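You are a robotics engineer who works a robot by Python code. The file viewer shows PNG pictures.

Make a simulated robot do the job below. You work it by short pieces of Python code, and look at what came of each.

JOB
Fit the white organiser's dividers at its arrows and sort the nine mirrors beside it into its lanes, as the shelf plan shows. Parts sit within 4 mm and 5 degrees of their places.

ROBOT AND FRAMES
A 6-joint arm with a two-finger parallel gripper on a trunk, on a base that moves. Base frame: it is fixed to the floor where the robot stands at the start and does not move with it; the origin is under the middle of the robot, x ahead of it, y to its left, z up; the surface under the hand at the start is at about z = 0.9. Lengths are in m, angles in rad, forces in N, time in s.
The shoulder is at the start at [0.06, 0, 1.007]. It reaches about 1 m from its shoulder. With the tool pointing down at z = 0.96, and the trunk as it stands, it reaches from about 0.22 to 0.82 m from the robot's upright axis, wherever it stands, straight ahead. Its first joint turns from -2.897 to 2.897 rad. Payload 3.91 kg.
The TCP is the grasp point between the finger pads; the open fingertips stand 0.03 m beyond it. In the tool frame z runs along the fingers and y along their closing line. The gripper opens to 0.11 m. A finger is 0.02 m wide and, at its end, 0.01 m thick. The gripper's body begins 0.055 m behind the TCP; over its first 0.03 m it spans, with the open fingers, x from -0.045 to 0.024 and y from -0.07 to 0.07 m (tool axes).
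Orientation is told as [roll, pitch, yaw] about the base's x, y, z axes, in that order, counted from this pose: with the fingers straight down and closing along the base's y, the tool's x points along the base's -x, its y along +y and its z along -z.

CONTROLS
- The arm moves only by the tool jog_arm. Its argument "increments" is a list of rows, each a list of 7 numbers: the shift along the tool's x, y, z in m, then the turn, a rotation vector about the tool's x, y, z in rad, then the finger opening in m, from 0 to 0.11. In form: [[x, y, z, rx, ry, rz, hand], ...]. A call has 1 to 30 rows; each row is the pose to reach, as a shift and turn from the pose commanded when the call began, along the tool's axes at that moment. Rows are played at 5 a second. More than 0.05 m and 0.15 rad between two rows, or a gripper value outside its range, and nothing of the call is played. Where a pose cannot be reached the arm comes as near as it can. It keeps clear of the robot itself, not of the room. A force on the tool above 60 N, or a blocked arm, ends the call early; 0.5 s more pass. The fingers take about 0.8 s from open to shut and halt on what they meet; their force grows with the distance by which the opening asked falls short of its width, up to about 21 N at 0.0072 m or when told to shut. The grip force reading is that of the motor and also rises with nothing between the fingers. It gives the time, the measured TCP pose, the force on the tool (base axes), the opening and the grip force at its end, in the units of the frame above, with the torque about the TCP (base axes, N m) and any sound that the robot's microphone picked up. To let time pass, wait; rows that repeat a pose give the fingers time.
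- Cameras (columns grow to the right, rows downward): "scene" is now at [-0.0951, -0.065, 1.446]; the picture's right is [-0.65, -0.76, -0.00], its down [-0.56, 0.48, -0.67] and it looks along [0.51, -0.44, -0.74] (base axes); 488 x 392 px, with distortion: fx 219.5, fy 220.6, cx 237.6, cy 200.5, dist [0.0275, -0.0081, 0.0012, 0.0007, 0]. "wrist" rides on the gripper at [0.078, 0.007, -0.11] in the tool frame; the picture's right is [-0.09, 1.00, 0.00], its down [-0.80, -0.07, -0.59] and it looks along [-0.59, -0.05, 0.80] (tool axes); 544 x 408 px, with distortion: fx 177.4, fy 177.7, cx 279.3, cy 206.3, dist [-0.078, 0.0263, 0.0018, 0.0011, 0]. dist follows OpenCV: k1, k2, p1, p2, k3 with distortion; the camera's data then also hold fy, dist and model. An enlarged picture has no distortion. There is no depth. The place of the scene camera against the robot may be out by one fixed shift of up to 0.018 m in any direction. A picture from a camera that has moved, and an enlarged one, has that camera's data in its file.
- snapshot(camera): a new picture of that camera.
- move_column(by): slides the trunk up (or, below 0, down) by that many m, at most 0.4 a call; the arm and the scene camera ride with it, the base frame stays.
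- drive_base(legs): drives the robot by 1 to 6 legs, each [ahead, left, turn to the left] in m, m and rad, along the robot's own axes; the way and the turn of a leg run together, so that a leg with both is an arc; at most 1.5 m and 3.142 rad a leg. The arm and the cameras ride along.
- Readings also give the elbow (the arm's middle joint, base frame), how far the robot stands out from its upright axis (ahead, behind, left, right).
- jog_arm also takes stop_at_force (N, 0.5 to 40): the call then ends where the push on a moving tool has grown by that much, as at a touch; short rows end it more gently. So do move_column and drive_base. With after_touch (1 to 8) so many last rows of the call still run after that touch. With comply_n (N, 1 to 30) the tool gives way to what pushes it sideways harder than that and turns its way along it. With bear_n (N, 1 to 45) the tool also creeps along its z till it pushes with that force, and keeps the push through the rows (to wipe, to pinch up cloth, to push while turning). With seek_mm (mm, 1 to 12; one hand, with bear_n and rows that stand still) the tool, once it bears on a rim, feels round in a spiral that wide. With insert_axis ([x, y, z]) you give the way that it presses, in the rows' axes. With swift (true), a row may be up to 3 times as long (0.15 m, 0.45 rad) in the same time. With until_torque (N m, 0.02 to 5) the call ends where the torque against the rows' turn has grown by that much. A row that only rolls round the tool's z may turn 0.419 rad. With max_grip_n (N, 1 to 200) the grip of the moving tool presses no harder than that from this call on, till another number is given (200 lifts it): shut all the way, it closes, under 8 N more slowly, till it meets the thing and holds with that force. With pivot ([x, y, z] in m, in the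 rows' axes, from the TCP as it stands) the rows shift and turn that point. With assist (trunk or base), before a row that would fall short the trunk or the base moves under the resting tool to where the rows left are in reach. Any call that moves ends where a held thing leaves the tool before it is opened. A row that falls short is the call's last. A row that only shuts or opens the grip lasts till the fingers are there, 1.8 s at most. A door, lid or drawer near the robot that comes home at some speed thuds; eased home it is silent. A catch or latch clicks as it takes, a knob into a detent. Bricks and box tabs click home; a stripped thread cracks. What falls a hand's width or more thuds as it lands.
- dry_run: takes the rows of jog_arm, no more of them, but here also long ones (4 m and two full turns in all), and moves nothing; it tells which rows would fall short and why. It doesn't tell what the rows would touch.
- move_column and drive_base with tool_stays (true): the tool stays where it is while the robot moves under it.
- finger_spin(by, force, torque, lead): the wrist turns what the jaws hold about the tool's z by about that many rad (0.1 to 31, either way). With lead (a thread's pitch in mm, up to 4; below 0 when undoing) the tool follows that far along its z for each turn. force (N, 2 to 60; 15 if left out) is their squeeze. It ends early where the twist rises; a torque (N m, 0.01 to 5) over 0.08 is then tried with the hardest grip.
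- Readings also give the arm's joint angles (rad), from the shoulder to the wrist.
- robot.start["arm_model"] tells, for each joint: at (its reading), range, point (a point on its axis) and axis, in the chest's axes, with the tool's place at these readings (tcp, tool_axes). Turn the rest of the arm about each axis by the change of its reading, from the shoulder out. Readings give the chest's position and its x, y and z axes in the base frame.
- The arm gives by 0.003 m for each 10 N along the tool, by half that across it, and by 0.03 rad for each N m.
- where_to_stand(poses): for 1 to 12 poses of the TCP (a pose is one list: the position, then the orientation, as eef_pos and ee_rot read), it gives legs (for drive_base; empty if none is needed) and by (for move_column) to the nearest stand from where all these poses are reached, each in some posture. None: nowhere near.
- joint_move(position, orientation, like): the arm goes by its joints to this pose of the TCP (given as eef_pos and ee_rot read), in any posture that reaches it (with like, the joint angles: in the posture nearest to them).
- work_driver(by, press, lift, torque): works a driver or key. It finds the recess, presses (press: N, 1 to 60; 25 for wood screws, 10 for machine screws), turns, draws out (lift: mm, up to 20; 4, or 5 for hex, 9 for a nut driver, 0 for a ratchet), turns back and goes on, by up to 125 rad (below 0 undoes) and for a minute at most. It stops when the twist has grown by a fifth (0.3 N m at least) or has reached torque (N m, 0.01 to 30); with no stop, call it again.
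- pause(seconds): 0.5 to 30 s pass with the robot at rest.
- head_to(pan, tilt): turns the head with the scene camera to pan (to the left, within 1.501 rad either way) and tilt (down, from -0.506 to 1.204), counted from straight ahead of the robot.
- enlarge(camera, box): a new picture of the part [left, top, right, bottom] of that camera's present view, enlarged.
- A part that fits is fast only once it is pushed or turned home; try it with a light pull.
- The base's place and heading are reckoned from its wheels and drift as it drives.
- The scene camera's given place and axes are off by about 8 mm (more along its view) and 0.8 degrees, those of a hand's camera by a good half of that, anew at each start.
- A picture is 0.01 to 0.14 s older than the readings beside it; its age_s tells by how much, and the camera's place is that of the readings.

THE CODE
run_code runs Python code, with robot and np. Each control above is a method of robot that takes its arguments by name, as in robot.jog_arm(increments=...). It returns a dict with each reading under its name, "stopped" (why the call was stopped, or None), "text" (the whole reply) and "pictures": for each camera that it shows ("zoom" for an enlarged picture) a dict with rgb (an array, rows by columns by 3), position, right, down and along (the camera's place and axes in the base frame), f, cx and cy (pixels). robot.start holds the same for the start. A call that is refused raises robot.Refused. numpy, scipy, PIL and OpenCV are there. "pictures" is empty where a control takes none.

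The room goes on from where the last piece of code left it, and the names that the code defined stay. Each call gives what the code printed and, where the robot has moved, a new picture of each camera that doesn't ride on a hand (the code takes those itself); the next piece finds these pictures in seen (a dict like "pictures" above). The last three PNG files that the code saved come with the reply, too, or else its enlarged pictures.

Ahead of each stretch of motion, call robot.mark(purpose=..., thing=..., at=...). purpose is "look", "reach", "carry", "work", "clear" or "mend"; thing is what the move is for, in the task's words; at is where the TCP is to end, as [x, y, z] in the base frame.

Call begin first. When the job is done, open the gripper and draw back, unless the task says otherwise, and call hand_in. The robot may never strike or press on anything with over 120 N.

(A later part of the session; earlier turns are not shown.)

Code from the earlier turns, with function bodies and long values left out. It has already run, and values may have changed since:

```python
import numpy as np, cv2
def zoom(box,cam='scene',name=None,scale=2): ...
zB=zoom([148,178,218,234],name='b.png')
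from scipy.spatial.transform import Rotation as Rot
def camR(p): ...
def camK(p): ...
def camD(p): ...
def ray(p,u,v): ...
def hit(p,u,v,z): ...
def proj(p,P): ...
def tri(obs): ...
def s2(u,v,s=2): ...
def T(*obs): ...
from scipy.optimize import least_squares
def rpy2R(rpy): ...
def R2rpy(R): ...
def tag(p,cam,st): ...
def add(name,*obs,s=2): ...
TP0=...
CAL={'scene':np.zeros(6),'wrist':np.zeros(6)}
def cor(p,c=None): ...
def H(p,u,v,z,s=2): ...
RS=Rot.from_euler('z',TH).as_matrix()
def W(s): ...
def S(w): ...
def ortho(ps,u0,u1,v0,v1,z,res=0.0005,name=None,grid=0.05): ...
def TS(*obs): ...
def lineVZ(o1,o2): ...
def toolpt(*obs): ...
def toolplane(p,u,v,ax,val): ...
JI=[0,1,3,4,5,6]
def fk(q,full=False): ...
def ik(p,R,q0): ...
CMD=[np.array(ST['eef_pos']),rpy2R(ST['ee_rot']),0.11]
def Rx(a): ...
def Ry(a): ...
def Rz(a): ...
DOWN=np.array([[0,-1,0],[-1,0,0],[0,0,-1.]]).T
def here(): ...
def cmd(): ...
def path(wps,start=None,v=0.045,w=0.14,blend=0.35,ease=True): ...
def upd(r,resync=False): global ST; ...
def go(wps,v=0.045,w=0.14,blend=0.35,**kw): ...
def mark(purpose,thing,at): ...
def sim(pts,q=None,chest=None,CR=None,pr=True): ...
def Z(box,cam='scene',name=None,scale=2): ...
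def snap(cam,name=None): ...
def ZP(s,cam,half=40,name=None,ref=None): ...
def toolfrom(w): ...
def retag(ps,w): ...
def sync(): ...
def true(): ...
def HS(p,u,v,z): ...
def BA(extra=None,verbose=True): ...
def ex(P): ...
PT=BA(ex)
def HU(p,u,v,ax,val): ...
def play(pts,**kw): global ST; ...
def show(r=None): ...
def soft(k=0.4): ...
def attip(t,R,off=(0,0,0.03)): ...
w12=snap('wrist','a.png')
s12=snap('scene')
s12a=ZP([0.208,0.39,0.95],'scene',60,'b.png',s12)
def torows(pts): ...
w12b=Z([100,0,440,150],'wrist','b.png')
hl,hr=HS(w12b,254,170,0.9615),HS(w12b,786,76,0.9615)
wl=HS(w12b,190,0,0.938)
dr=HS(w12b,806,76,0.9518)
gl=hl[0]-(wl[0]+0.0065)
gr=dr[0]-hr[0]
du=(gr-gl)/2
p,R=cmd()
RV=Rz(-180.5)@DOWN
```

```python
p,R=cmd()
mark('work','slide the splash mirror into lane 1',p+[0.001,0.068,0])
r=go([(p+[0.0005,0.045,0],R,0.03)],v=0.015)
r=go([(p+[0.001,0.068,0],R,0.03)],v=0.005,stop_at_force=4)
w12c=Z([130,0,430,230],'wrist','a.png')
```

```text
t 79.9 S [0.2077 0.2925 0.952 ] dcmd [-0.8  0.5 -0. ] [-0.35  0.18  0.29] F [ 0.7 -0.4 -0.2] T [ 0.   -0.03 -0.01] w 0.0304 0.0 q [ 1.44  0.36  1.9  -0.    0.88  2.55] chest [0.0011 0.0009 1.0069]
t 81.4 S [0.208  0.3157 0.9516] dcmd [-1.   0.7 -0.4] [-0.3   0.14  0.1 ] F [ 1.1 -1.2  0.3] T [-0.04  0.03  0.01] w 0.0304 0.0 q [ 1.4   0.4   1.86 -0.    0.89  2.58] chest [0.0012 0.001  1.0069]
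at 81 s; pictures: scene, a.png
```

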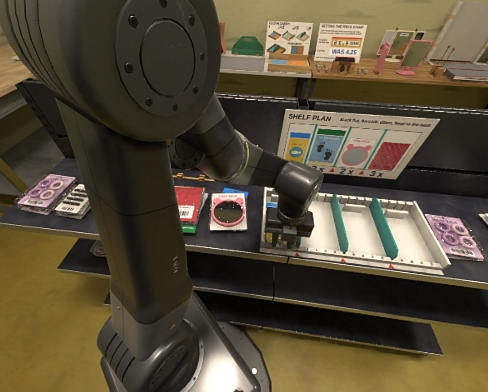

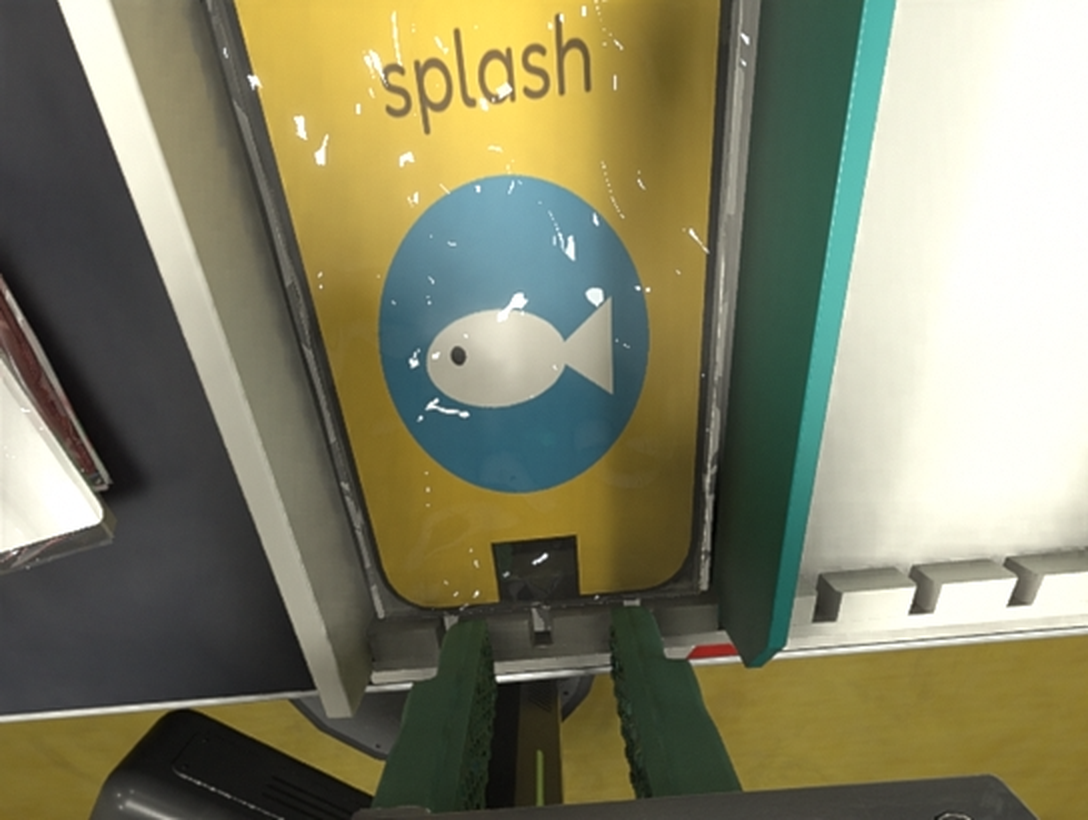

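```python
def PIN(pitch=0,side=1,yaw=0,roll=0):
    B=np.array([[side,0,0],[0,0,-side],[0,1,0]],float).T
    return Rz(yaw)@Rx(-pitch)@B@Rz(roll)
keys=[('dragC',[0.05,0.41,0.93],35),('pinC',[0.05,0.24,0.9],0),('L1',[0.208,0.30,0.925],8),('L4',[0.571,0.32,0.925],8),('L4up',[0.571,0.30,1.0],8),('pinC',[0.05,0.24,0.9],0),('pinB',[-0.1,0.24,0.9],0),('dragB',[-0.1,0.43,0.93],35),('dragA',[-0.25,0.43,0.91],35),('pinA',[-0.25,0.24,0.9],0)]
for base in ([0.2,-0.25,1.007],[0.2,-0.25,1.12],[0.15,-0.22,1.007],[0.15,-0.3,1.007]):
    print(base); q=np.array([0.5,0.6,0,2.0,0,-0.8,-1.57])
    for n,t,ps in keys:
        R=PIN(ps); q,e=ik(W(attip(t,R))-W(base),RS@R,q); print('  ',n,q[JI].round(2),round(e,4))
def pose(p,R): return [*map(float,W(p)),*map(float,R2rpy(RS@R))]
print(robot.where_to_stand(poses=[pose(attip(t,PIN(ps)),PIN(ps)) for n,t,ps in keys]+[pose([-0.1,0.43,0.94],DOWN)])['text'])
```

```text
[0.2, -0.25, 1.007]
   dragC [ 0.57  0.67  1.57  1.42 -0.22 -2.83] 0.0
   pinC [ 0.17  1.09  2.15  0.67 -1.65 -1.51] 0.0
   L1 [ 0.79  0.88  2.18  0.04 -1.35 -1.57] 0.0
   L4 [ 1.71  1.02  1.64 -1.   -1.14 -1.17] 0.0
   L4up [ 1.76  0.86  1.69 -1.08 -1.1  -1.05] 0.0
   pinC [ 0.17  1.09  2.15  0.67 -1.65 -1.51] 0.0
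   pinB [-0.14  1.02  1.86  0.99 -1.43 -1.79] 0.0
   dragB [ 0.35  0.78  1.34  1.86 -0.41 -3.16] 0.0
   dragA [ 0.15  0.96  1.05  2.02 -0.62 -3.24] 0.0
   pinA [-0.3   1.06  1.49  1.2  -1.33 -2.11] 0.0
[0.2, -0.25, 1.12]
   dragC [ 0.48  0.93  1.62  0.72 -0.44 -2.03] 0.0
   pinC [ 0.17  1.45  1.97  0.69 -1.79 -1.4 ] 0.0
   L1 [ 0.79  1.25  2.07  0.04 -1.62 -1.56] 0.0
   L4 [ 1.71  1.26  1.56 -0.94 -1.23 -1.31] 0.0
   L4up [ 1.75  1.09  1.66 -0.99 -1.2  -1.24] 0.0
   pinC [ 0.17  1.45  1.97  0.69 -1.79 -1.4 ] 0.0
   pinB [-0.14  1.34  1.72  0.98 -1.53 -1.64] 0.0
   dragB [ 0.3   1.    1.34  1.4  -0.44 -2.63] 0.0
   dragA [ 0.12  1.15  1.03  1.79 -0.58 -2.95] 0.0
   pinA [-0.3   1.33  1.38  1.17 -1.39 -1.97] 0.0
[0.15, -0.22, 1.007]
   dragC [ 0.61  0.62  1.71  0.97 -0.23 -2.4 ] 0.0
   pinC [ 0.26  1.18  2.27  0.6  -1.83 -1.4 ] 0.0
   L1 [ 0.99  0.89  2.26 -0.15 -1.43 -1.57] 0.0
   L4 [ 1.83  1.05  1.57 -1.13 -1.17 -1.09] 0.0
   L4up [ 1.87  0.89  1.61 -1.21 -1.15 -0.97] 0.0
   pinC [ 0.26  1.18  2.27  0.6  -1.83 -1.4 ] 0.0
   pinB [-0.14  1.04  2.01  0.97 -1.52 -1.64] 0.0
   dragB [ 0.39  0.7   1.49  1.67 -0.36 -2.98] 0.0
   dragA [ 0.17  0.87  1.24  1.89 -0.56 -3.09] 0.0
   pinA [-0.32  1.03  1.66  1.19 -1.39 -1.99] 0.0
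[0.15, -0.3, 1.007]
   dragC [ 0.74  0.73  1.44  1.75 -0.08 -3.27] 0.0
   pinC [ 0.41  1.07  2.1   0.43 -1.6  -1.56] 0.0
   L1 [ 0.95  0.89  2.04 -0.12 -1.22 -1.54] 0.0
   L4 [ 1.71  1.11  1.4  -1.06 -1.06 -1.02] 0.0
   L4up [ 1.74  0.96  1.46 -1.14 -1.04 -0.92] 0.0
   pinC [ 0.41  1.07  2.1   0.43 -1.6  -1.56] 0.0
   pinB [ 0.04  1.03  1.88  0.81 -1.4  -1.74] 0.0
   dragB [ 0.49  0.82  1.27  1.97 -0.3  -3.36] 0.0
   dragA [ 0.27  0.97  1.02  2.07 -0.53 -3.35] 0.0
   pinA [-0.17  1.05  1.55  1.07 -1.29 -2.04] 0.0
legs: [[-0.225, 0.15, 0.0]]
by: 0.0
at 81 s; pictures: scene
```

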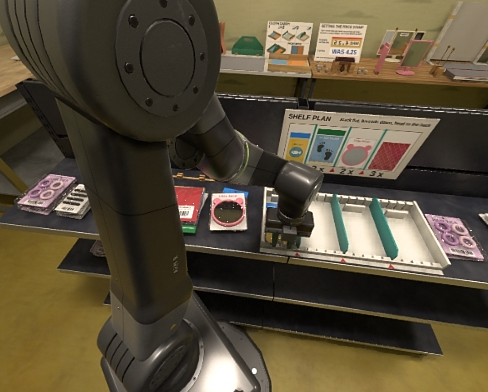

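```python
def segd(p1,p2,q1,q2):
    t=np.linspace(0,1,25)[:,None]; P=q1+(q2-q1)*t; d=p2-p1; s=np.clip((P-p1)@d/(d@d),0,1)[:,None]; return np.linalg.norm(P-(p1+s*d),axis=1).min()
keys=[('dragC',[0.05,0.41,0.93],25),('pinC',[0.05,0.26,0.9],0),('L1',[0.208,0.30,0.975],8),('L2',[0.32,0.30,0.975],8),('L3',[0.445,0.30,0.975],8),('L4',[0.571,0.30,0.975],8),('pinC',[0.05,0.24,0.9],0),('pinB',[-0.1,0.28,0.9],0),('dragB',[-0.1,0.41,0.93],25),('dragA',[-0.25,0.41,0.91],25),('pinA',[-0.25,0.28,0.9],0)]
def evalstand(base,hd):
    CR=Rz(hd); b=W(base); cam=b+CR@np.array([-0.171,0,0.44])+W([0,0.1,0]); q=np.array([0.5+np.radians(hd),0.9,0,1.8,0,-0.8,-1.57]); print(base,hd,'cam',S(cam),'sh',S(b+CR@[0.06,0,0]))
    for n,t,ps in keys:
        R=PIN(ps); q,e=ik(CR.T@(W(attip(t,R))-b),CR.T@RS@R,q); P,_,J=fk(q,True); J=[b+CR@j for j in J]; P=b+CR@P
        caps=[(J[1],J[2],0.065),(J[2],J[2]+1e-3,0.085),(J[2],J[4],0.055),(J[4],P+(J[4]-P)*0.45,0.045)]
        vis=[min(segd(cam,W(np.array(t)+Rx(-ps*(ps<10))@o),a,c)-r for a,c,r in caps) for o in ([-.055,-.025,0],[.055,-.025,0],[-.055,.14,0],[.055,.14,0])]
        print('   %-6s'%n,q[JI].round(2),round(e,3),(np.array(vis)*100).round(0))
for base,hd in (([0.10,-0.25,1.10],0),([0.2,-0.25,1.10],0),([0.25,-0.2,1.10],40),([0.1,-0.22,1.10],40)): evalstand(base,hd)
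```

```text
[0.1, -0.25, 1.1] 0 cam [ 0.2267 -0.2648  1.54  ] sh [ 0.0555 -0.2097  1.1   ]
   dragC  [ 0.67  0.96  1.79  0.23 -0.75 -1.66] 0.0 [-3.  3.  2.  8.]
   pinC   [ 0.55  1.42  2.08  0.31 -1.91 -1.46] 0.0 [-0.  5.  5. 12.]
   L1     [ 1.14  1.02  2.12 -0.31 -1.43 -1.57] 0.0 [-5.  1. -4.  1.]
   L2     [ 1.46  1.03  1.98 -0.64 -1.32 -1.49] 0.0 [-2. -2. -4. -3.]
   L3     [ 1.71  1.08  1.72 -0.94 -1.22 -1.3 ] 0.0 [-4. -4. -5. -5.]
   L4     [ 1.87  1.2   1.37 -1.18 -1.17 -1.04] 0.0 [-6. -6. -4. -6.]
   pinC   [ 0.52  1.46  2.11  0.34 -1.98 -1.43] 0.0 [ 0.  6.  6. 13.]
   pinB   [ 0.12  1.32  1.87  0.71 -1.61 -1.54] 0.0 [ 3.  6. 11. 15.]
   dragB  [ 0.36  0.97  1.63  0.72 -0.68 -1.96] 0.0 [-2.  4.  6. 11.]
   dragA  [ 0.14  1.07  1.35  1.17 -0.68 -2.31] 0.0 [-2.  5.  8. 11.]
   pinA   [-0.13  1.27  1.59  0.98 -1.41 -1.8 ] 0.0 [ 3.  6. 11. 15.]
[0.2, -0.25, 1.1] 0 cam [ 0.3267 -0.2648  1.54  ] sh [ 0.1555 -0.2097  1.1   ]
   dragC  [ 0.45  0.96  1.7   0.56 -0.7  -1.84] 0.0 [-2.  3.  5. 10.]
   pinC   [ 0.21  1.37  1.97  0.64 -1.73 -1.45] 0.0 [ 4.  6. 11. 15.]
   L1     [ 0.79  1.03  2.15  0.04 -1.47 -1.57] 0.0 [-2.  4.  1.  7.]
   L2     [ 1.18  1.02  2.11 -0.35 -1.42 -1.57] 0.0 [-4.  1. -5.  1.]
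   L3     [ 1.52  1.03  1.94 -0.71 -1.3  -1.46] 0.0 [-2. -3. -5. -4.]
   L4     [ 1.75  1.1   1.66 -0.99 -1.21 -1.25] 0.0 [-5. -5. -5. -6.]
   pinC   [ 0.17  1.4   2.01  0.68 -1.77 -1.41] 0.0 [ 4.  6. 11. 16.]
   pinB   [-0.06  1.28  1.69  0.9  -1.46 -1.7 ] 0.0 [ 3.  6. 12. 15.]
   dragB  [ 0.21  1.    1.46  1.06 -0.66 -2.22] 0.0 [-2.  5.  7. 11.]
   dragA  [ 0.04  1.14  1.12  1.45 -0.71 -2.58] 0.0 [-2.  5.  8. 11.]
   pinA   [-0.23  1.29  1.35  1.12 -1.34 -2.02] 0.0 [ 3.  6. 11. 14.]
[0.25, -0.2, 1.1] 40 cam [ 0.4209 -0.1065  1.54  ] sh [ 0.19   -0.1977  1.1   ]
   dragC  [ 1.07  0.96  1.68  0.67 -0.71 -1.91] 0.0 [-1.  5. 10. 14.]
   pinC   [ 0.79  1.36  1.94  0.75 -1.69 -1.46] 0.0 [ 4.  6. 16. 19.]
   L1     [ 1.36  1.04  2.17  0.17 -1.5  -1.56] 0.0 [ 3.  5.  8. 13.]
   L2     [ 1.77  1.03  2.17 -0.24 -1.48 -1.58] 0.0 [-2.  5.  2.  6.]
   L3     [ 2.15  1.02  2.02 -0.63 -1.35 -1.51] 0.0 [-5. -0. -6. -3.]
   L4     [ 2.41  1.07  1.77 -0.94 -1.24 -1.33] 0.0 [-8. -6. -5. -5.]
   pinC   [ 0.74  1.38  1.97  0.8  -1.72 -1.42] 0.0 [ 5.  7. 17. 19.]
   pinB   [ 0.56  1.27  1.64  0.98 -1.44 -1.76] 0.0 [ 4.  7. 16. 20.]
   dragB  [ 0.85  1.01  1.42  1.16 -0.68 -2.3 ] 0.0 [-1.  6. 11. 16.]
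   dragA  [ 0.69  1.16  1.06  1.53 -0.74 -2.65] 0.0 [-0.  6. 12. 17.]
   pinA   [ 0.42  1.3   1.27  1.18 -1.33 -2.09] 0.0 [ 4.  7. 17. 20.]
[0.1, -0.22, 1.1] 40 cam [ 0.2709 -0.1265  1.54  ] sh [ 0.04   -0.2177  1.1   ]
   dragC  [ 1.4   0.97  1.77  0.18 -0.74 -1.65] 0.0 [-1.  4.  7. 11.]
   pinC   [ 1.31  1.41  2.07  0.24 -1.9  -1.49] 0.0 [ 2.  6.  8. 14.]
   L1     [ 1.88  1.02  2.09 -0.35 -1.39 -1.56] 0.0 [-2.  4.  0.  4.]
   L2     [ 2.18  1.03  1.93 -0.67 -1.29 -1.46] 0.0 [-5. -1. -6. -3.]
   L3     [ 2.41  1.1   1.67 -0.96 -1.2  -1.26] 0.0 [-8. -5. -4. -4.]
   L4     [ 2.57  1.22  1.31 -1.2  -1.15 -1.  ] 0.0 [-3. -2.  1.  1.]
   pinC   [ 1.29  1.45  2.11  0.26 -1.97 -1.47] 0.0 [ 2.  6.  8. 15.]
   pinB   [ 0.87  1.32  1.88  0.66 -1.62 -1.54] 0.0 [ 4.  6. 16. 18.]
   dragB  [ 1.09  0.97  1.63  0.68 -0.67 -1.94] 0.0 [-1.  5.  9. 13.]
   dragA  [ 0.87  1.07  1.36  1.13 -0.66 -2.29] 0.0 [-1.  6. 10. 15.]
   pinA   [ 0.6   1.27  1.61  0.95 -1.42 -1.78] 0.0 [ 4.  7. 16. 19.]
at 81 s; pictures: none, as the robot has not moved
```

```python
p,R=cmd()
mark('clear','splash mirror',[0.208,0.29,1.04])
r=go([(p+[0,-0.012,0.015],R,0.03),([0.208,0.29,1.04],R,0.03)])
w13=snap('wrist','a.png'); w13a=Z([0,170,200,320],'wrist','b.png')
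```

```text
t 82.7 S [0.2071 0.2895 1.0391] dcmd [-0.9 -0.5 -0.9] [-0.29  0.13  0.2 ] F [-0.   0.8 -0.7] T [-0.01  0.01  0.  ] w 0.0304 0.0 q [ 1.44  0.21  1.78 -0.    1.15  2.54] chest [0.001  0.0007 1.0069]
at 83 s; pictures: scene, a.png, b.png
```

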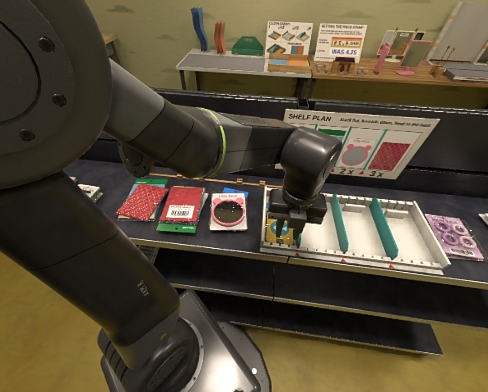

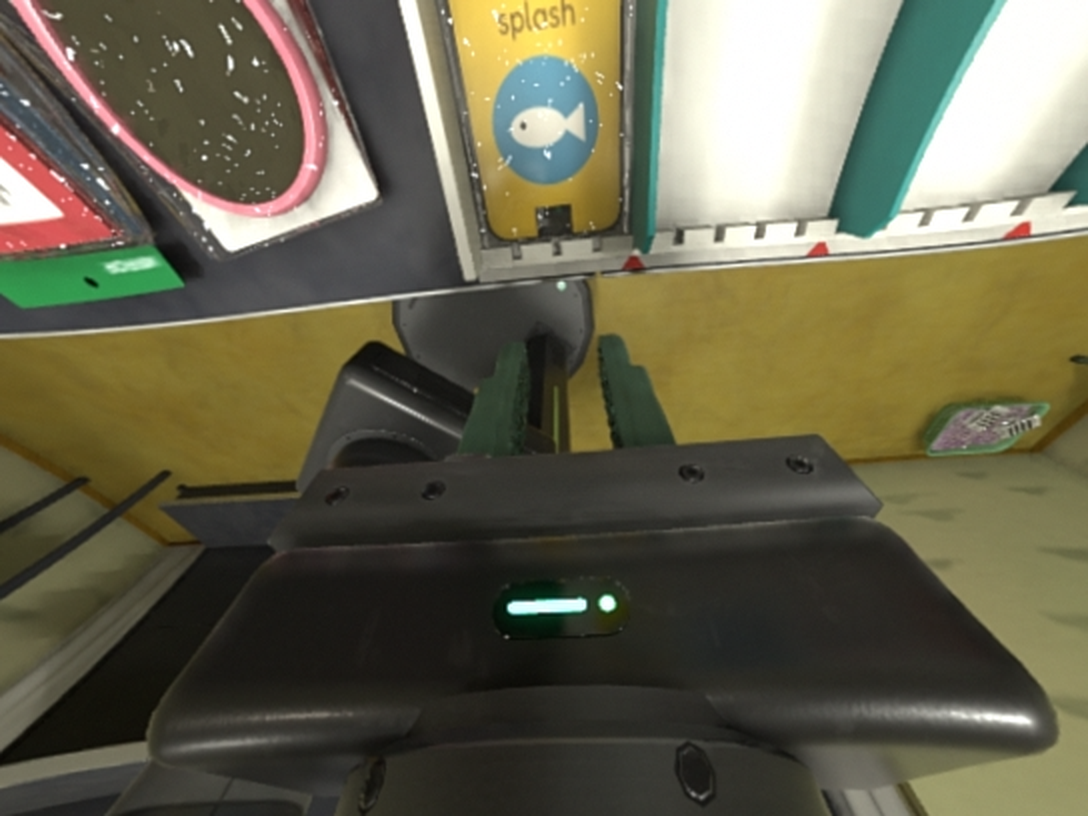

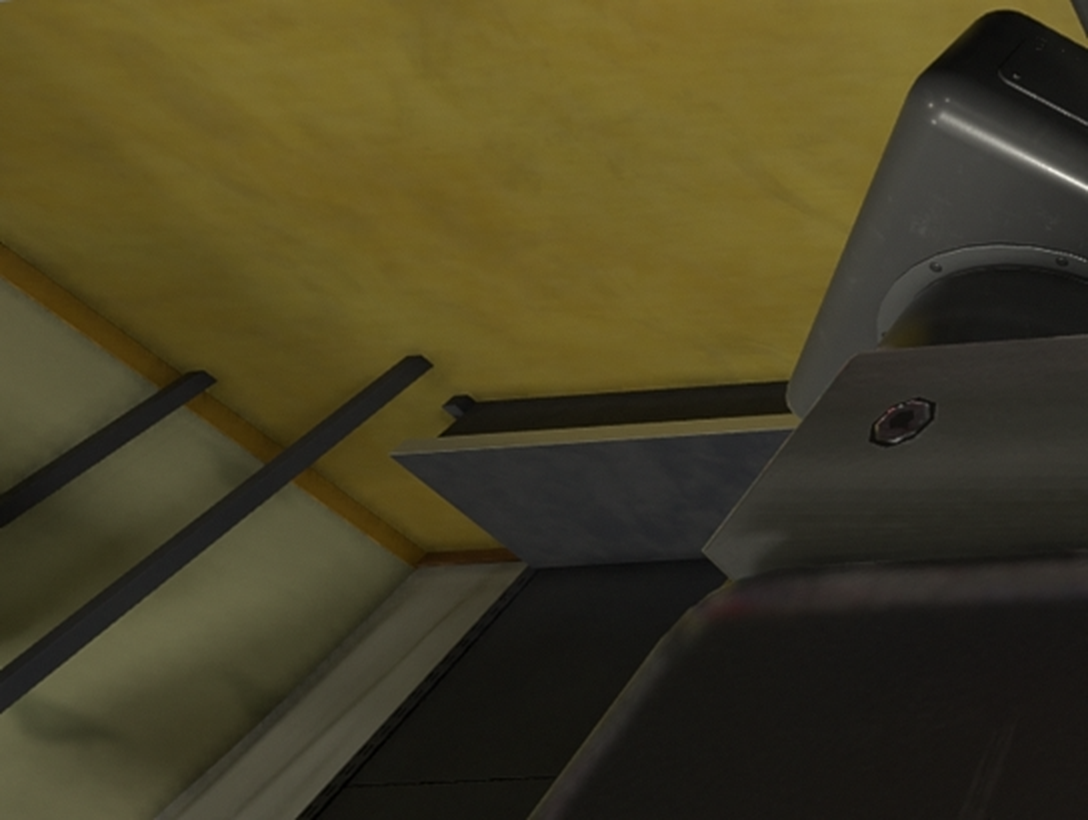

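```python
print(HS(w13a,600,393,0),HS(w13a,600,443,0.2))
sPre=snap('scene'); sA2=ZP([-0.25,0.44,0.91],'scene',35,'b.png',sPre)
mark('reach','red mirror on the middle pile',[-0.10,0.37,0.96])
r=robot.drive_base(legs=[[-0.346,0.01,0.0]]); print(r['text']); ST=r
if not r['stopped']:
    r=robot.move_column(by=0.10); print(r['text']); ST=r
sync()
s14=snap('scene')
s14a=ZP([0.39,0.42,0.92],'scene',75,'a.png',s14)
s14b=ZP([-0.1,0.45,0.92],'scene',60,'c.png',s14)
```

```text
[-1.5672 -0.7695  0.    ] [-1.339  -0.6841  0.2   ]
clock: 85.0
eef_pos: [-0.3105, -0.3443, 1.0388]
ee_rot: [0.0, -0.004, 2.298]
contact_force: [-0.8, 0.2, -0.2]
ft_torque: [-0.02, 0.06, -0.01]
width: 0.0304
grasp_force: 0.0
joint angles: [1.436, 0.209, 0.0, 1.785, -0.002, 1.15, 2.545]
elbow: [-0.2864, -0.0283, 1.4377]
trunk travel left (down, up): [-0.422, 0.118]
robot x, y, heading: [-0.352, 0.0123, -0.003]
stands out: [0.28, 0.28, 0.28, 0.443]
chest position: [-0.3507, 0.0095, 1.0062]
chest axes: [[1.0, -0.0037, -0.0002], [0.0037, 1.0, 0.001], [0.0002, -0.001, 1.0]]
head pan, tilt: [-0.709, 0.831]
clock: 86.8
eef_pos: [-0.3116, -0.3448, 1.1395]
ee_rot: [-0.002, -0.004, 2.296]
contact_force: [0.2, 0.5, -0.4]
ft_torque: [-0.01, 0.0, 0.03]
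width: 0.0304
grasp_force: 0.1
joint angles: [1.438, 0.211, 0.0, 1.785, -0.002, 1.15, 2.545]
elbow: [-0.2863, -0.0311, 1.5379]
trunk travel left (down, up): [-0.522, 0.018]
robot x, y, heading: [-0.3521, 0.0122, -0.003]
stands out: [0.28, 0.28, 0.28, 0.444]
chest position: [-0.3515, 0.0094, 1.1063]
chest axes: [[1.0, -0.0038, 0.0005], [0.0038, 1.0, 0.0009], [-0.0005, -0.0009, 1.0]]
head pan, tilt: [-0.709, 0.831]
at 87 s; pictures: scene, b.png, a.png, c.png
```

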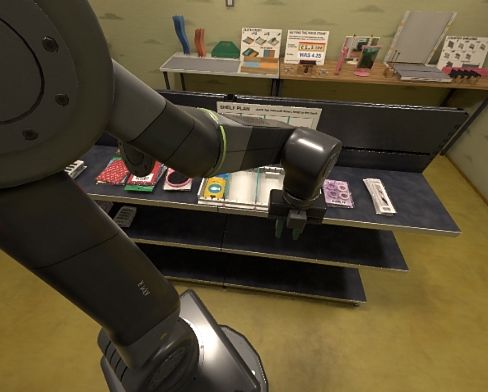

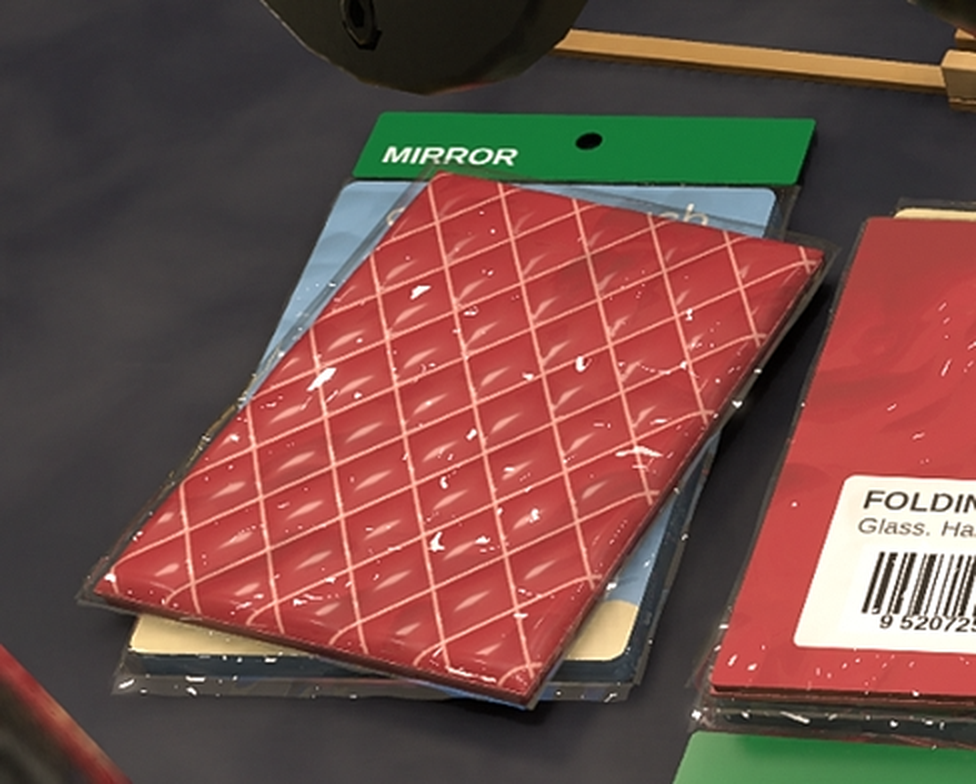

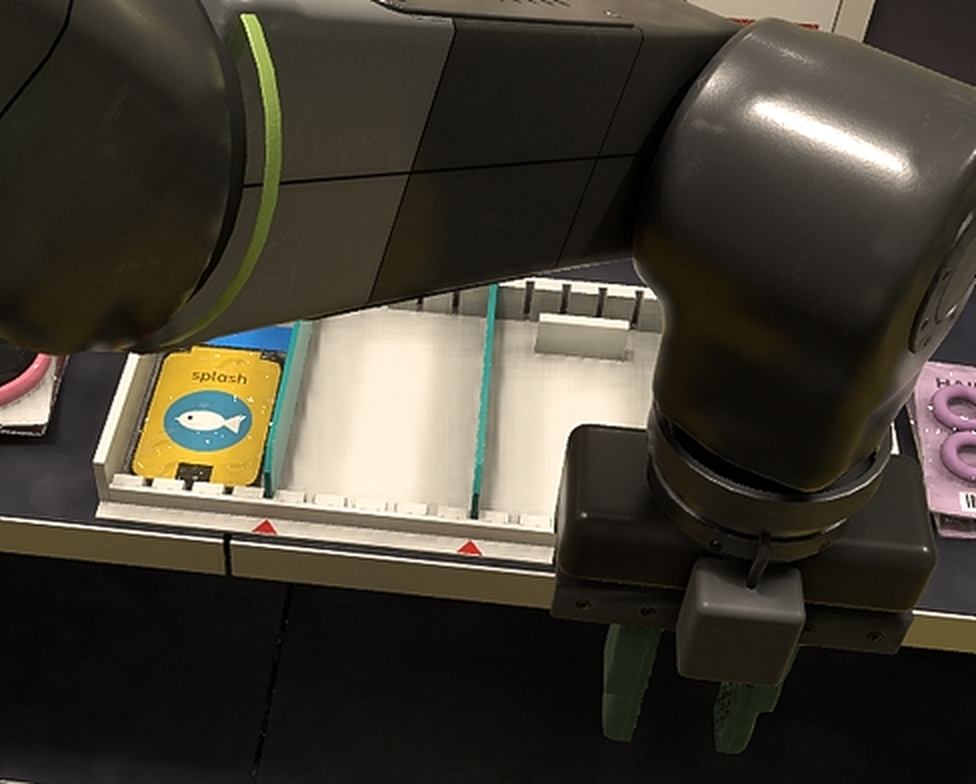

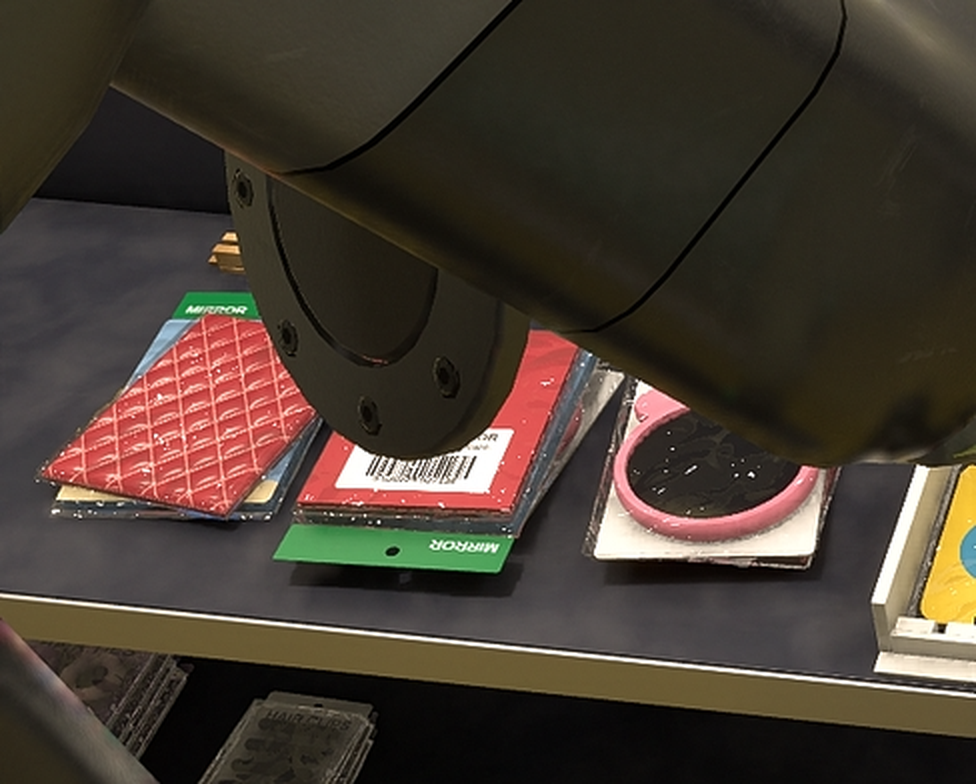

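```python
print('ar1 L,R',HS(s14a,251,531,0.9036),HS(s14a,277,534,0.9036),'ref .2493,.2968/.2654')
print('ar2',HS(s14a,456,553,0.904),HS(s14a,483,556,0.904),'ref .3745,.296/.3905')
print('stop3',HS(s14a,538,322,0.9328),HS(s14a,629,330,0.9328),'ref .4171,.4823/.477')
print('holeB',HS(s14b,392,551,0.918),'ref -.1008,.3322', 'bearFL',HS(s14b,592,557,0.9173),'ref 0,.3408')
def low(side,g): return np.array([0,side*(g/2+0.0105),0.03])
def pad(side,g): return np.array([0,side*(g/2),0.03])
side=-1; R=PIN(25,side,3); p=attip([-0.1065,0.437,0.965],R,low(side,0.03))
c=np.array(ST['chest position']); CR=np.array(ST['chest axes']).T
q,e=ik(CR.T@(W(p)-c),CR.T@RS@R,[0.2,1.0,0,1.4,1.1,-0.7,0.9]); print(q,e,p,S(c))
```

```text
ar1 L,R [0.2517 0.2937 0.9036] [0.2677 0.2934 0.9036] ref .2493,.2968/.2654
ar2 [0.377  0.2921 0.904 ] [0.3933 0.2918 0.904 ] ref .3745,.296/.3905
stop3 [0.4175 0.4774 0.9328] [0.4784 0.4775 0.9328] ref .4171,.4823/.477
holeB [-0.099   0.3279  0.918 ] ref -.1008,.3322 bearFL [0.0012 0.3377 0.9173] ref 0,.3408
[ 0.1914  0.9476  0.      1.2872  1.3142 -0.5458  0.5716] 3.474010572246874e-07 [-0.1056  0.4206  1.0008] [ 0.2541 -0.243   1.1063]
at 87 s; pictures: none, as the robot has not moved
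```

```python
def jtrace(q1,n=12):
    q0=np.array(ST['joint angles']); c=np.array(ST['chest position']); CR=np.array(ST['chest axes']).T
    for s in np.linspace(0,1,n):
        P,Q=fk(q0+(q1-q0)*s); P=S(c+CR@P); Q=RS.T@CR@Q; print(round(s,2),P,'z',Q[:,2].round(2),'cam',(P+Q@[0.09,0,-0.12]).round(3))
jtrace(q)
```

```text
0.0 [0.4615 0.045  1.1384] z [-0. -0. -1.] cam [0.463 0.135 1.258]
0.09 [0.4364 0.1247 1.1238] z [-0.03  0.16 -0.99] cam [0.42  0.192 1.257]
0.18 [0.3999 0.1996 1.1129] z [-0.06  0.31 -0.95] cam [0.37  0.239 1.255]
0.27 [0.3542 0.2672 1.1047] z [-0.11  0.45 -0.89] cam [0.316 0.277 1.249]
0.36 [0.3016 0.3258 1.098 ] z [-0.15  0.56 -0.82] cam [0.258 0.307 1.24 ]
0.45 [0.244  0.3742 1.0914] z [-0.18  0.65 -0.74] cam [0.197 0.329 1.226]
0.55 [0.1837 0.4115 1.0838] z [-0.2   0.73 -0.66] cam [0.133 0.345 1.208]
0.64 [0.1223 0.4372 1.074 ] z [-0.2   0.79 -0.58] cam [0.067 0.353 1.185]
0.73 [0.0613 0.4511 1.0611] z [-0.19  0.83 -0.52] cam [0.    0.353 1.157]
0.82 [0.0022 0.4529 1.0446] z [-0.15  0.87 -0.47] cam [-0.066  0.347  1.126]
0.91 [-0.0539  0.4427  1.0244] z [-0.11  0.89 -0.44] cam [-0.13   0.331  1.09 ]
1.0 [-0.1056  0.4206  1.0008] z [-0.05  0.91 -0.42] cam [-0.19   0.307  1.052]
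at 87 s; pictures: none, as the robot has not moved
```

```python
def jmove(p,R,q):
    global ST
    P=pose(p,R); r=robot.joint_move(position=P[:3],orientation=P[3:],like=[float(x) for x in q]); ST=r
    CMD[0]=W(p); CMD[1]=RS@R; show(); return r
r=jmove(p,R,q)
w15=snap('wrist','a.png'); s15=snap('scene')
s15a=ZP([-0.1,0.43,0.95],'scene',45,'b.png',s15)
s15b=ZP([0.39,0.42,0.92],'scene',70,'c.png',s15)
```

```text
t 90.7 S [-0.1052  0.4208  0.9996] dcmd [ 0.5  0.2 -1.2] [-0.3   0.08 -0.22] F [ 0.3  0.5 -1. ] T [ 0.   -0.01 -0.01] w 0.0304 0.0 q [ 0.19  0.94  1.29  1.32 -0.55  0.57] chest [ 0.2532 -0.2416  1.1063]
at 91 s; pictures: scene, a.png, b.png, c.png
```

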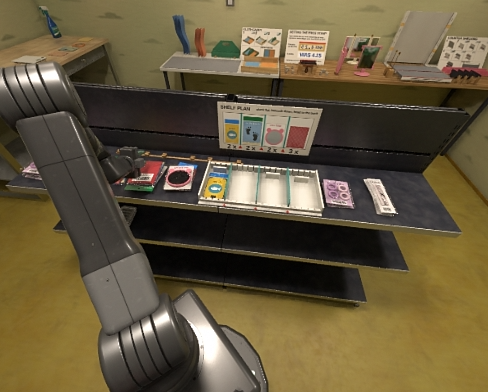

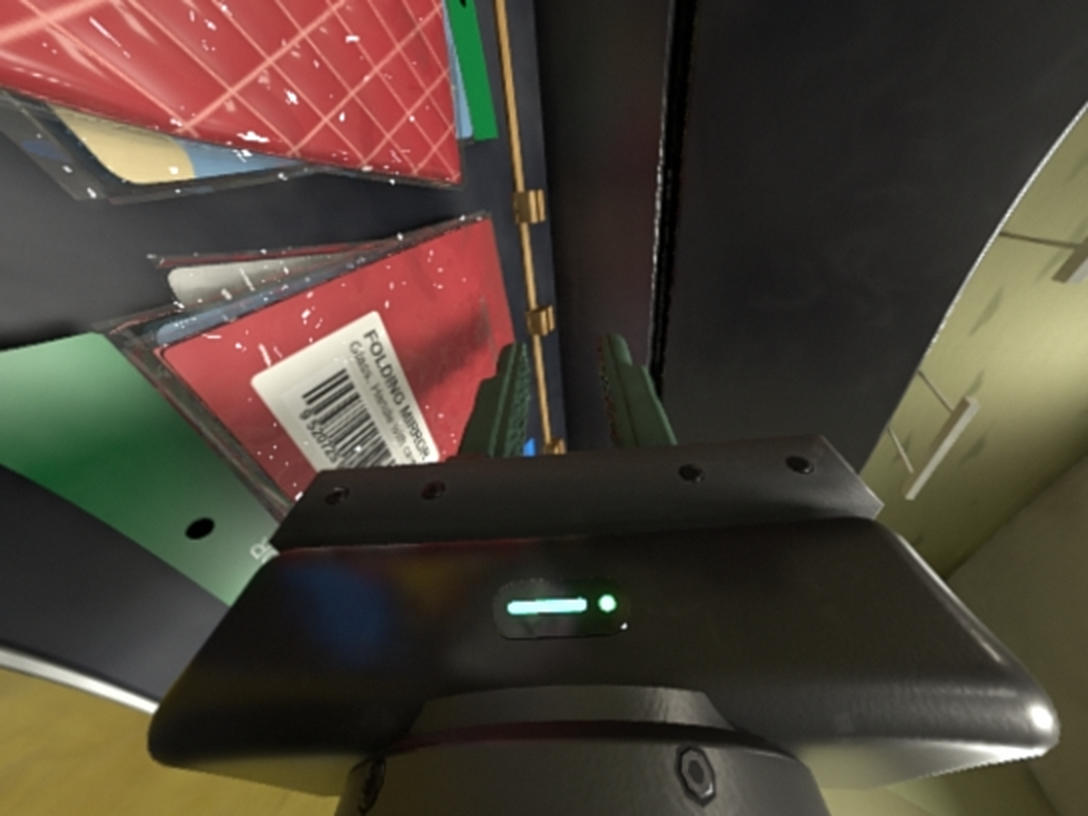

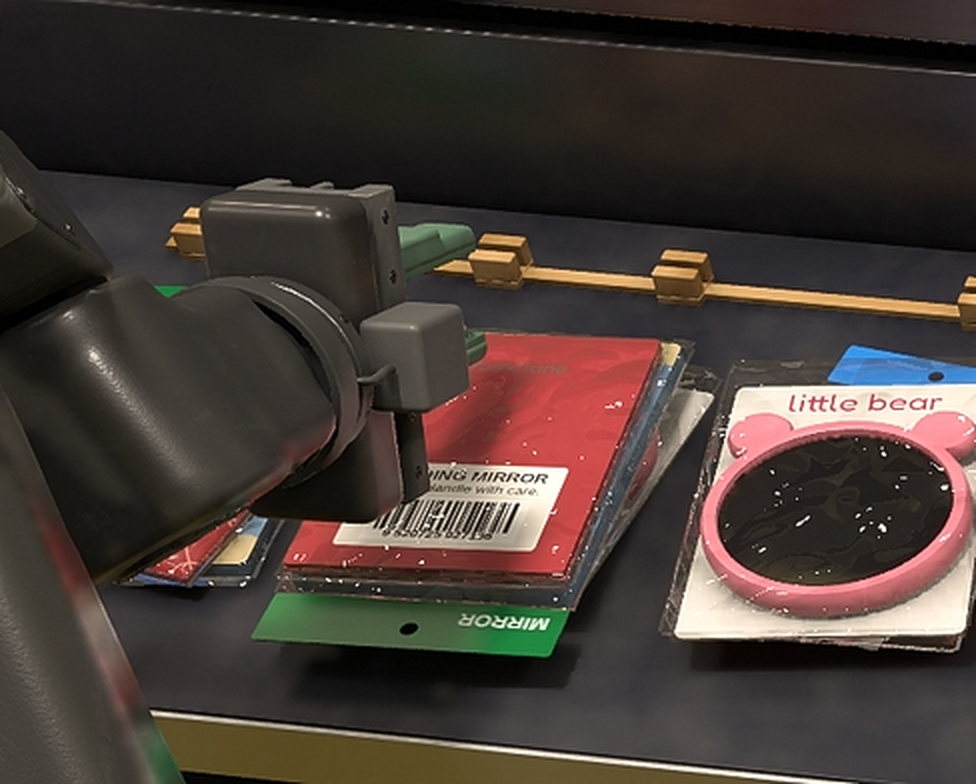

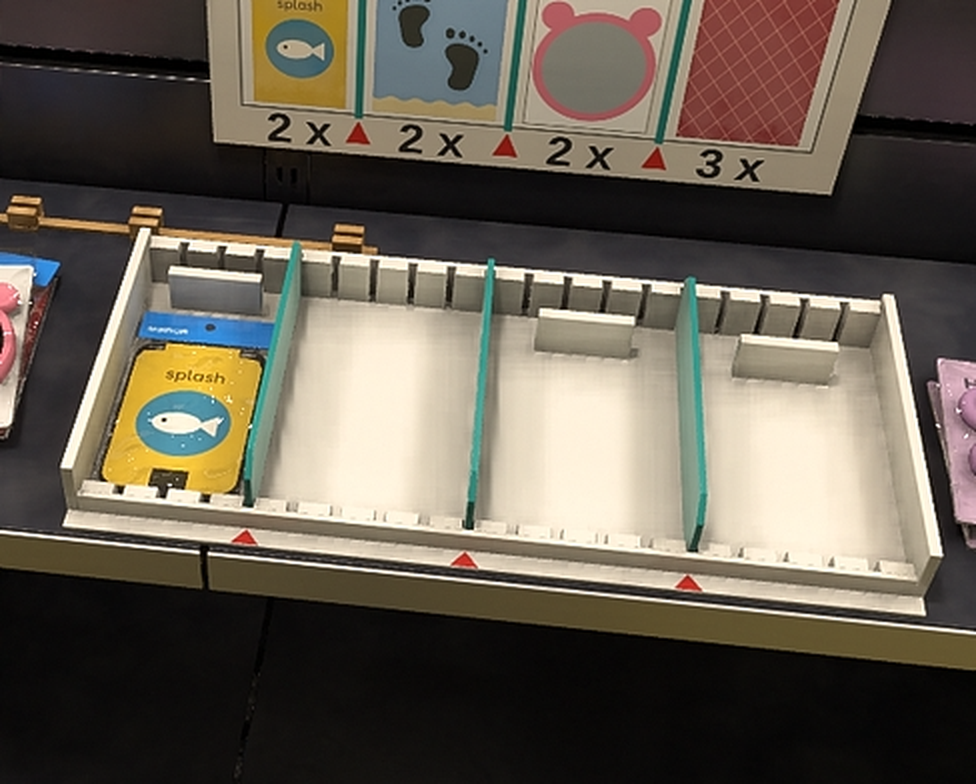

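```python
w15a=Z([0,90,290,300],'wrist','a.png')
s15c=ZP([0.27,0.40,0.92],'scene',38,'b.png',s15); s15d=ZP([0.52,0.40,0.92],'scene',38,'c.png',s15)
```

```text
at 91 s; pictures: a.png, b.png, c.png
```

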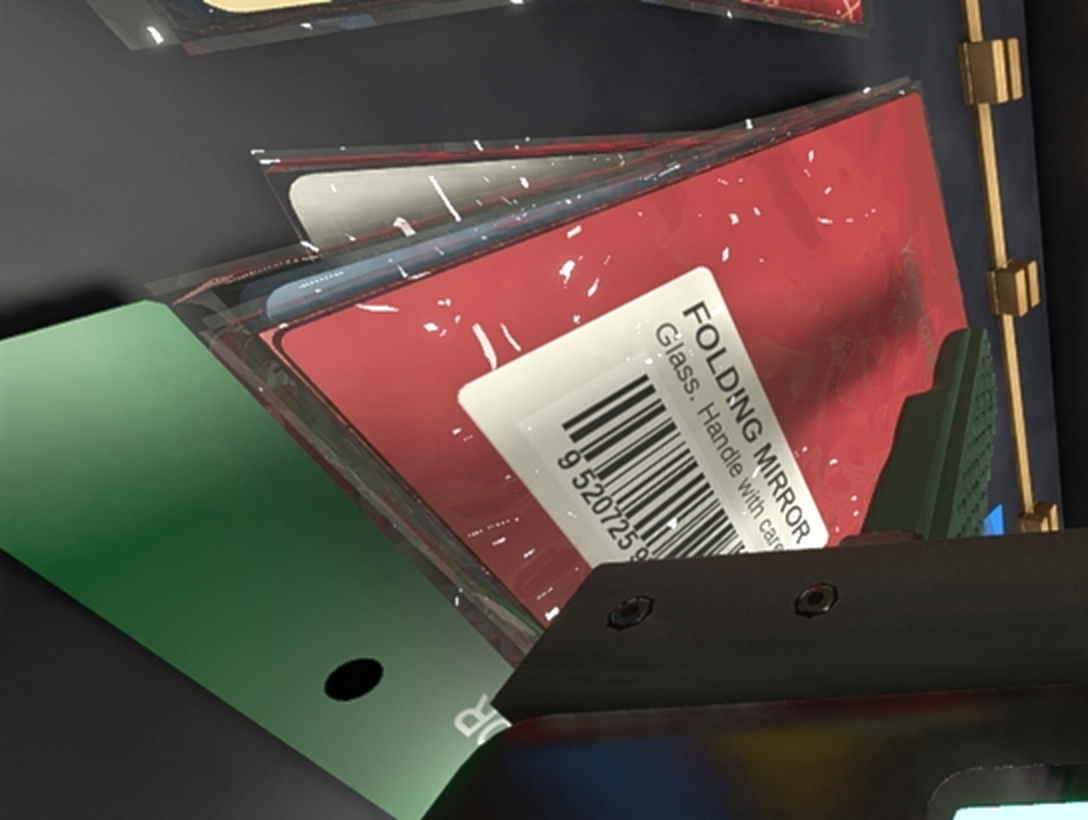

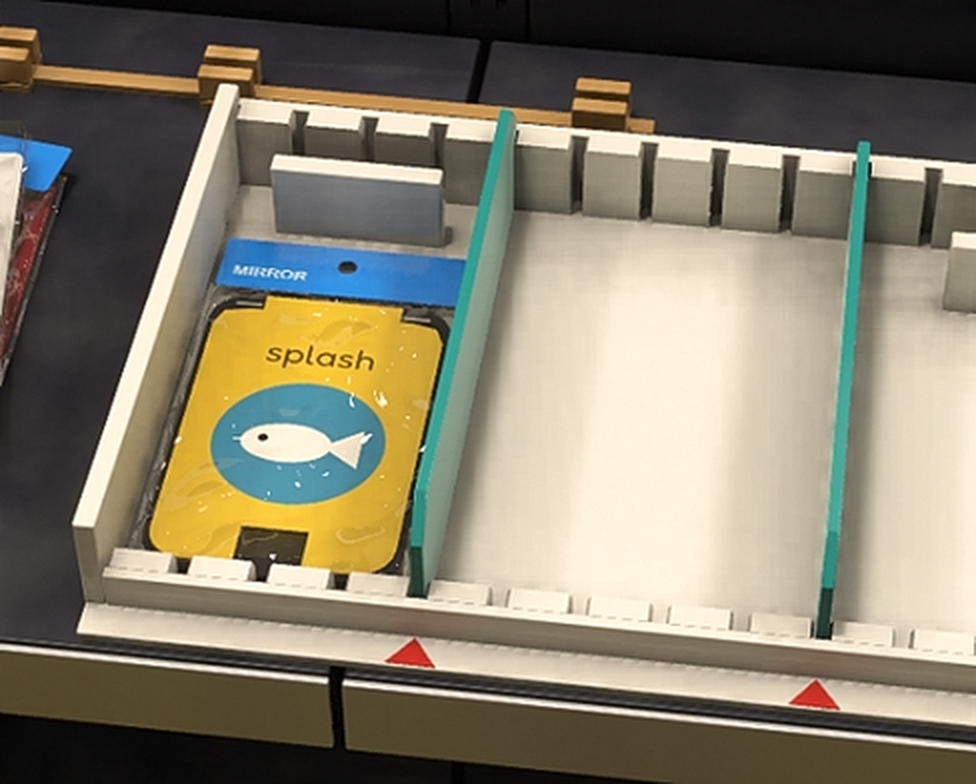

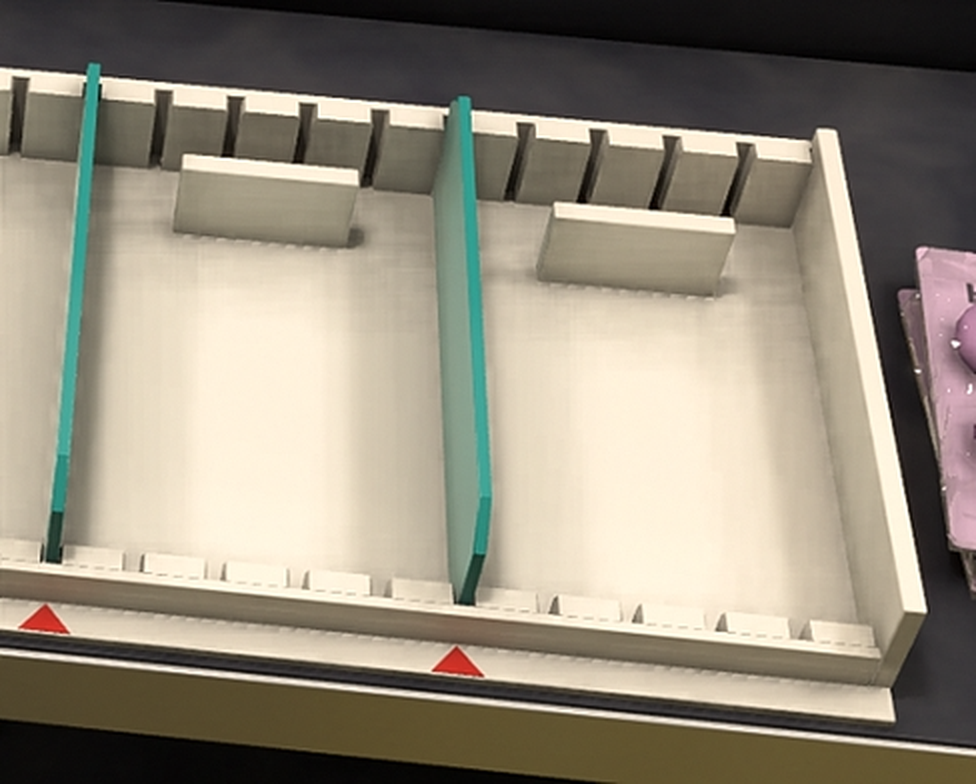

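```python
LM={n:S(PT[n]) for n in PT if n not in TP0}
LM['ar1L']=np.array([.2493,.2968,.9036]);LM['ar1R']=np.array([.2654,.2967,.9036])
LM['labTL']=HS(zB,303,377,0.931); LM['labBL']=HS(zB,251,547,0.9313)
O2=[('holeB',w15a,354,679),('redBL',w15a,917,93),('labTL',w15a,706,264),('labBL',w15a,453,392),
('holeB',s15a,409,628),('holeC',s15a,935,376),('hdrC_L',s15a,849,345),('hdrB_R',s15a,552,658),('redBR',s15a,659,341),('labBL',s15a,330,545),
('ar1L',s15c,384,664),('ar1R',s15c,436,668),('stop1L',s15c,273,155),('stop1R',s15c,444,169),('hdrC_R',s15c,73,148),
('ar3L',s15d,431,672),('ar3R',s15d,485,677),('stop3Lf',s15d,181,168),('stop3Rf',s15d,359,184),('stop4Rf',s15d,736,232),('planBL',s15b,213,141)]
RS0=RS.copy(); CS0=CAL['scene'].copy()
def f(x):
    r=[]
    for n,p,u,v in O2:
        q=cor(p,CS0+x[3:9] if p['cam']=='scene' else CAL['wrist']+x[9:15]); X=RS0@(Rz(np.degrees(x[2]))@LM[n]+[x[0],x[1],0])
        d=np.linalg.norm(X-q['position']); r+=list((proj(q,X)[0]-s2(u,v))*d/p['f']/0.0006)
    return np.r_[r,x[3:6]/0.003,x[6:9]/0.002,x[9:12]/0.003,x[12:15]/0.001]
sol=least_squares(f,np.zeros(15),x_scale=0.002); print(sol.x,sol.cost); print((sol.fun[:2*len(O2)]*0.6).round(1))
```

```text
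[ 0.0055 -0.0037  0.003  -0.0016  0.0031  0.0007 -0.0005 -0.0018 -0.0004  0.0018  0.001  -0.0012  0.0001  0.0003 -0.0002] 15.260880118740108
[ 0.5 -0.   0.2 -0.1 -0.3 -0.7 -0.5  0.8 -0.3  0.7  0.4  0.   0.6 -0.1 -1.   0.   0.2 -0.3 -0.1  0.1 -0.2 -0.4 -0.3 -0.  -0.  -0.2 -0.8  0.3 -0.3
  0.2  0.1 -0.8 -0.1 -0.7  0.4  0.1 -0.1  0.  -0.2  0.5  1.7  0.1]
at 91 s; pictures: none, as the robot has not moved
```

```python
x=sol.x; OFF=RS0@np.array([x[0],x[1],0]); RS=RS0@Rz(np.degrees(x[2])); CAL['scene']=CS0+x[3:9]
def tag(p,cam,st):
    if 'cam' not in p:
        p['cam']=cam; p['position']=np.array(p['position'])-OFF; p['tp']=np.array(st['eef_pos'])-OFF; p['tR']=rpy2R(st['ee_rot'])
    return p
for p_ in (w15,w15a,s15,s15a,s15b,s15c,s15d): p_['position']=p_['position']-OFF
CMD[0]=CMD[0]-OFF
def mark(purpose,thing,at): robot.mark(purpose=purpose,thing=thing,at=[float(x) for x in W(at)+OFF])
def pose(p,R): return [*map(float,W(p)+OFF),*map(float,R2rpy(RS@R))]
print('splash hole',HS(s15c,347,267,0.909),'eye',HS(s15c,263,437,0.914),'latch',HS(s15c,274,529,0.914),'hdr',HS(s15c,231,237,0.909),'stop base',HS(s15c,275,231,0.904))
print('lane4',HS(s15d,903,609,0.938),HS(s15d,815,129,0.938),HS(s15d,806,621,0.918),HS(s15d,553,216,0.9328))
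R=PIN(25,side,3); g=0.03
mark('reach','red mirror on the middle pile',attip([-0.1065,0.437,0.932],R,low(side,g)))
r=go([(attip([-0.1065,0.437,0.945],R,low(side,g)),R,g,2),(attip([-0.1065,0.437,0.924],R,low(side,g)),R,g,0.5)],v=0.005,stop_at_force=2.5)
p,Rt=true(); print('low corner',p+Rt@low(side,g))
w16=snap('wrist','a.png')
```

```text
splash hole [0.2089 0.4708 0.909 ] eye [0.1967 0.3791 0.914 ] latch [0.2079 0.3388 0.914 ] hdr [0.1657 0.481  0.909 ] stop base [0.1791 0.492  0.904 ]
lane4 [0.632  0.3074 0.938 ] [0.6335 0.5261 0.938 ] [0.6106 0.317  0.918 ] [0.5418 0.4746 0.9328]
t 93.5 S [-0.1062  0.4202  0.9683] dcmd [-0.5 -0.4 -0. ] [-0.34  0.03 -0.36] F [0.2 1.3 2.2] T [ 0.06 -0.    0.03] w 0.0301 0.0 q [ 0.18  1.    1.31  1.22 -0.58  0.7 ] chest [ 0.2525 -0.2425  1.1062]
    ["stopped in row 10: the force on the tool changed by as much as was asked; the commanded pose now lies on the row's line, as far along as the tool got"]
low corner [-0.107   0.4364  0.9324]
at 94 s; pictures: scene, a.png
```

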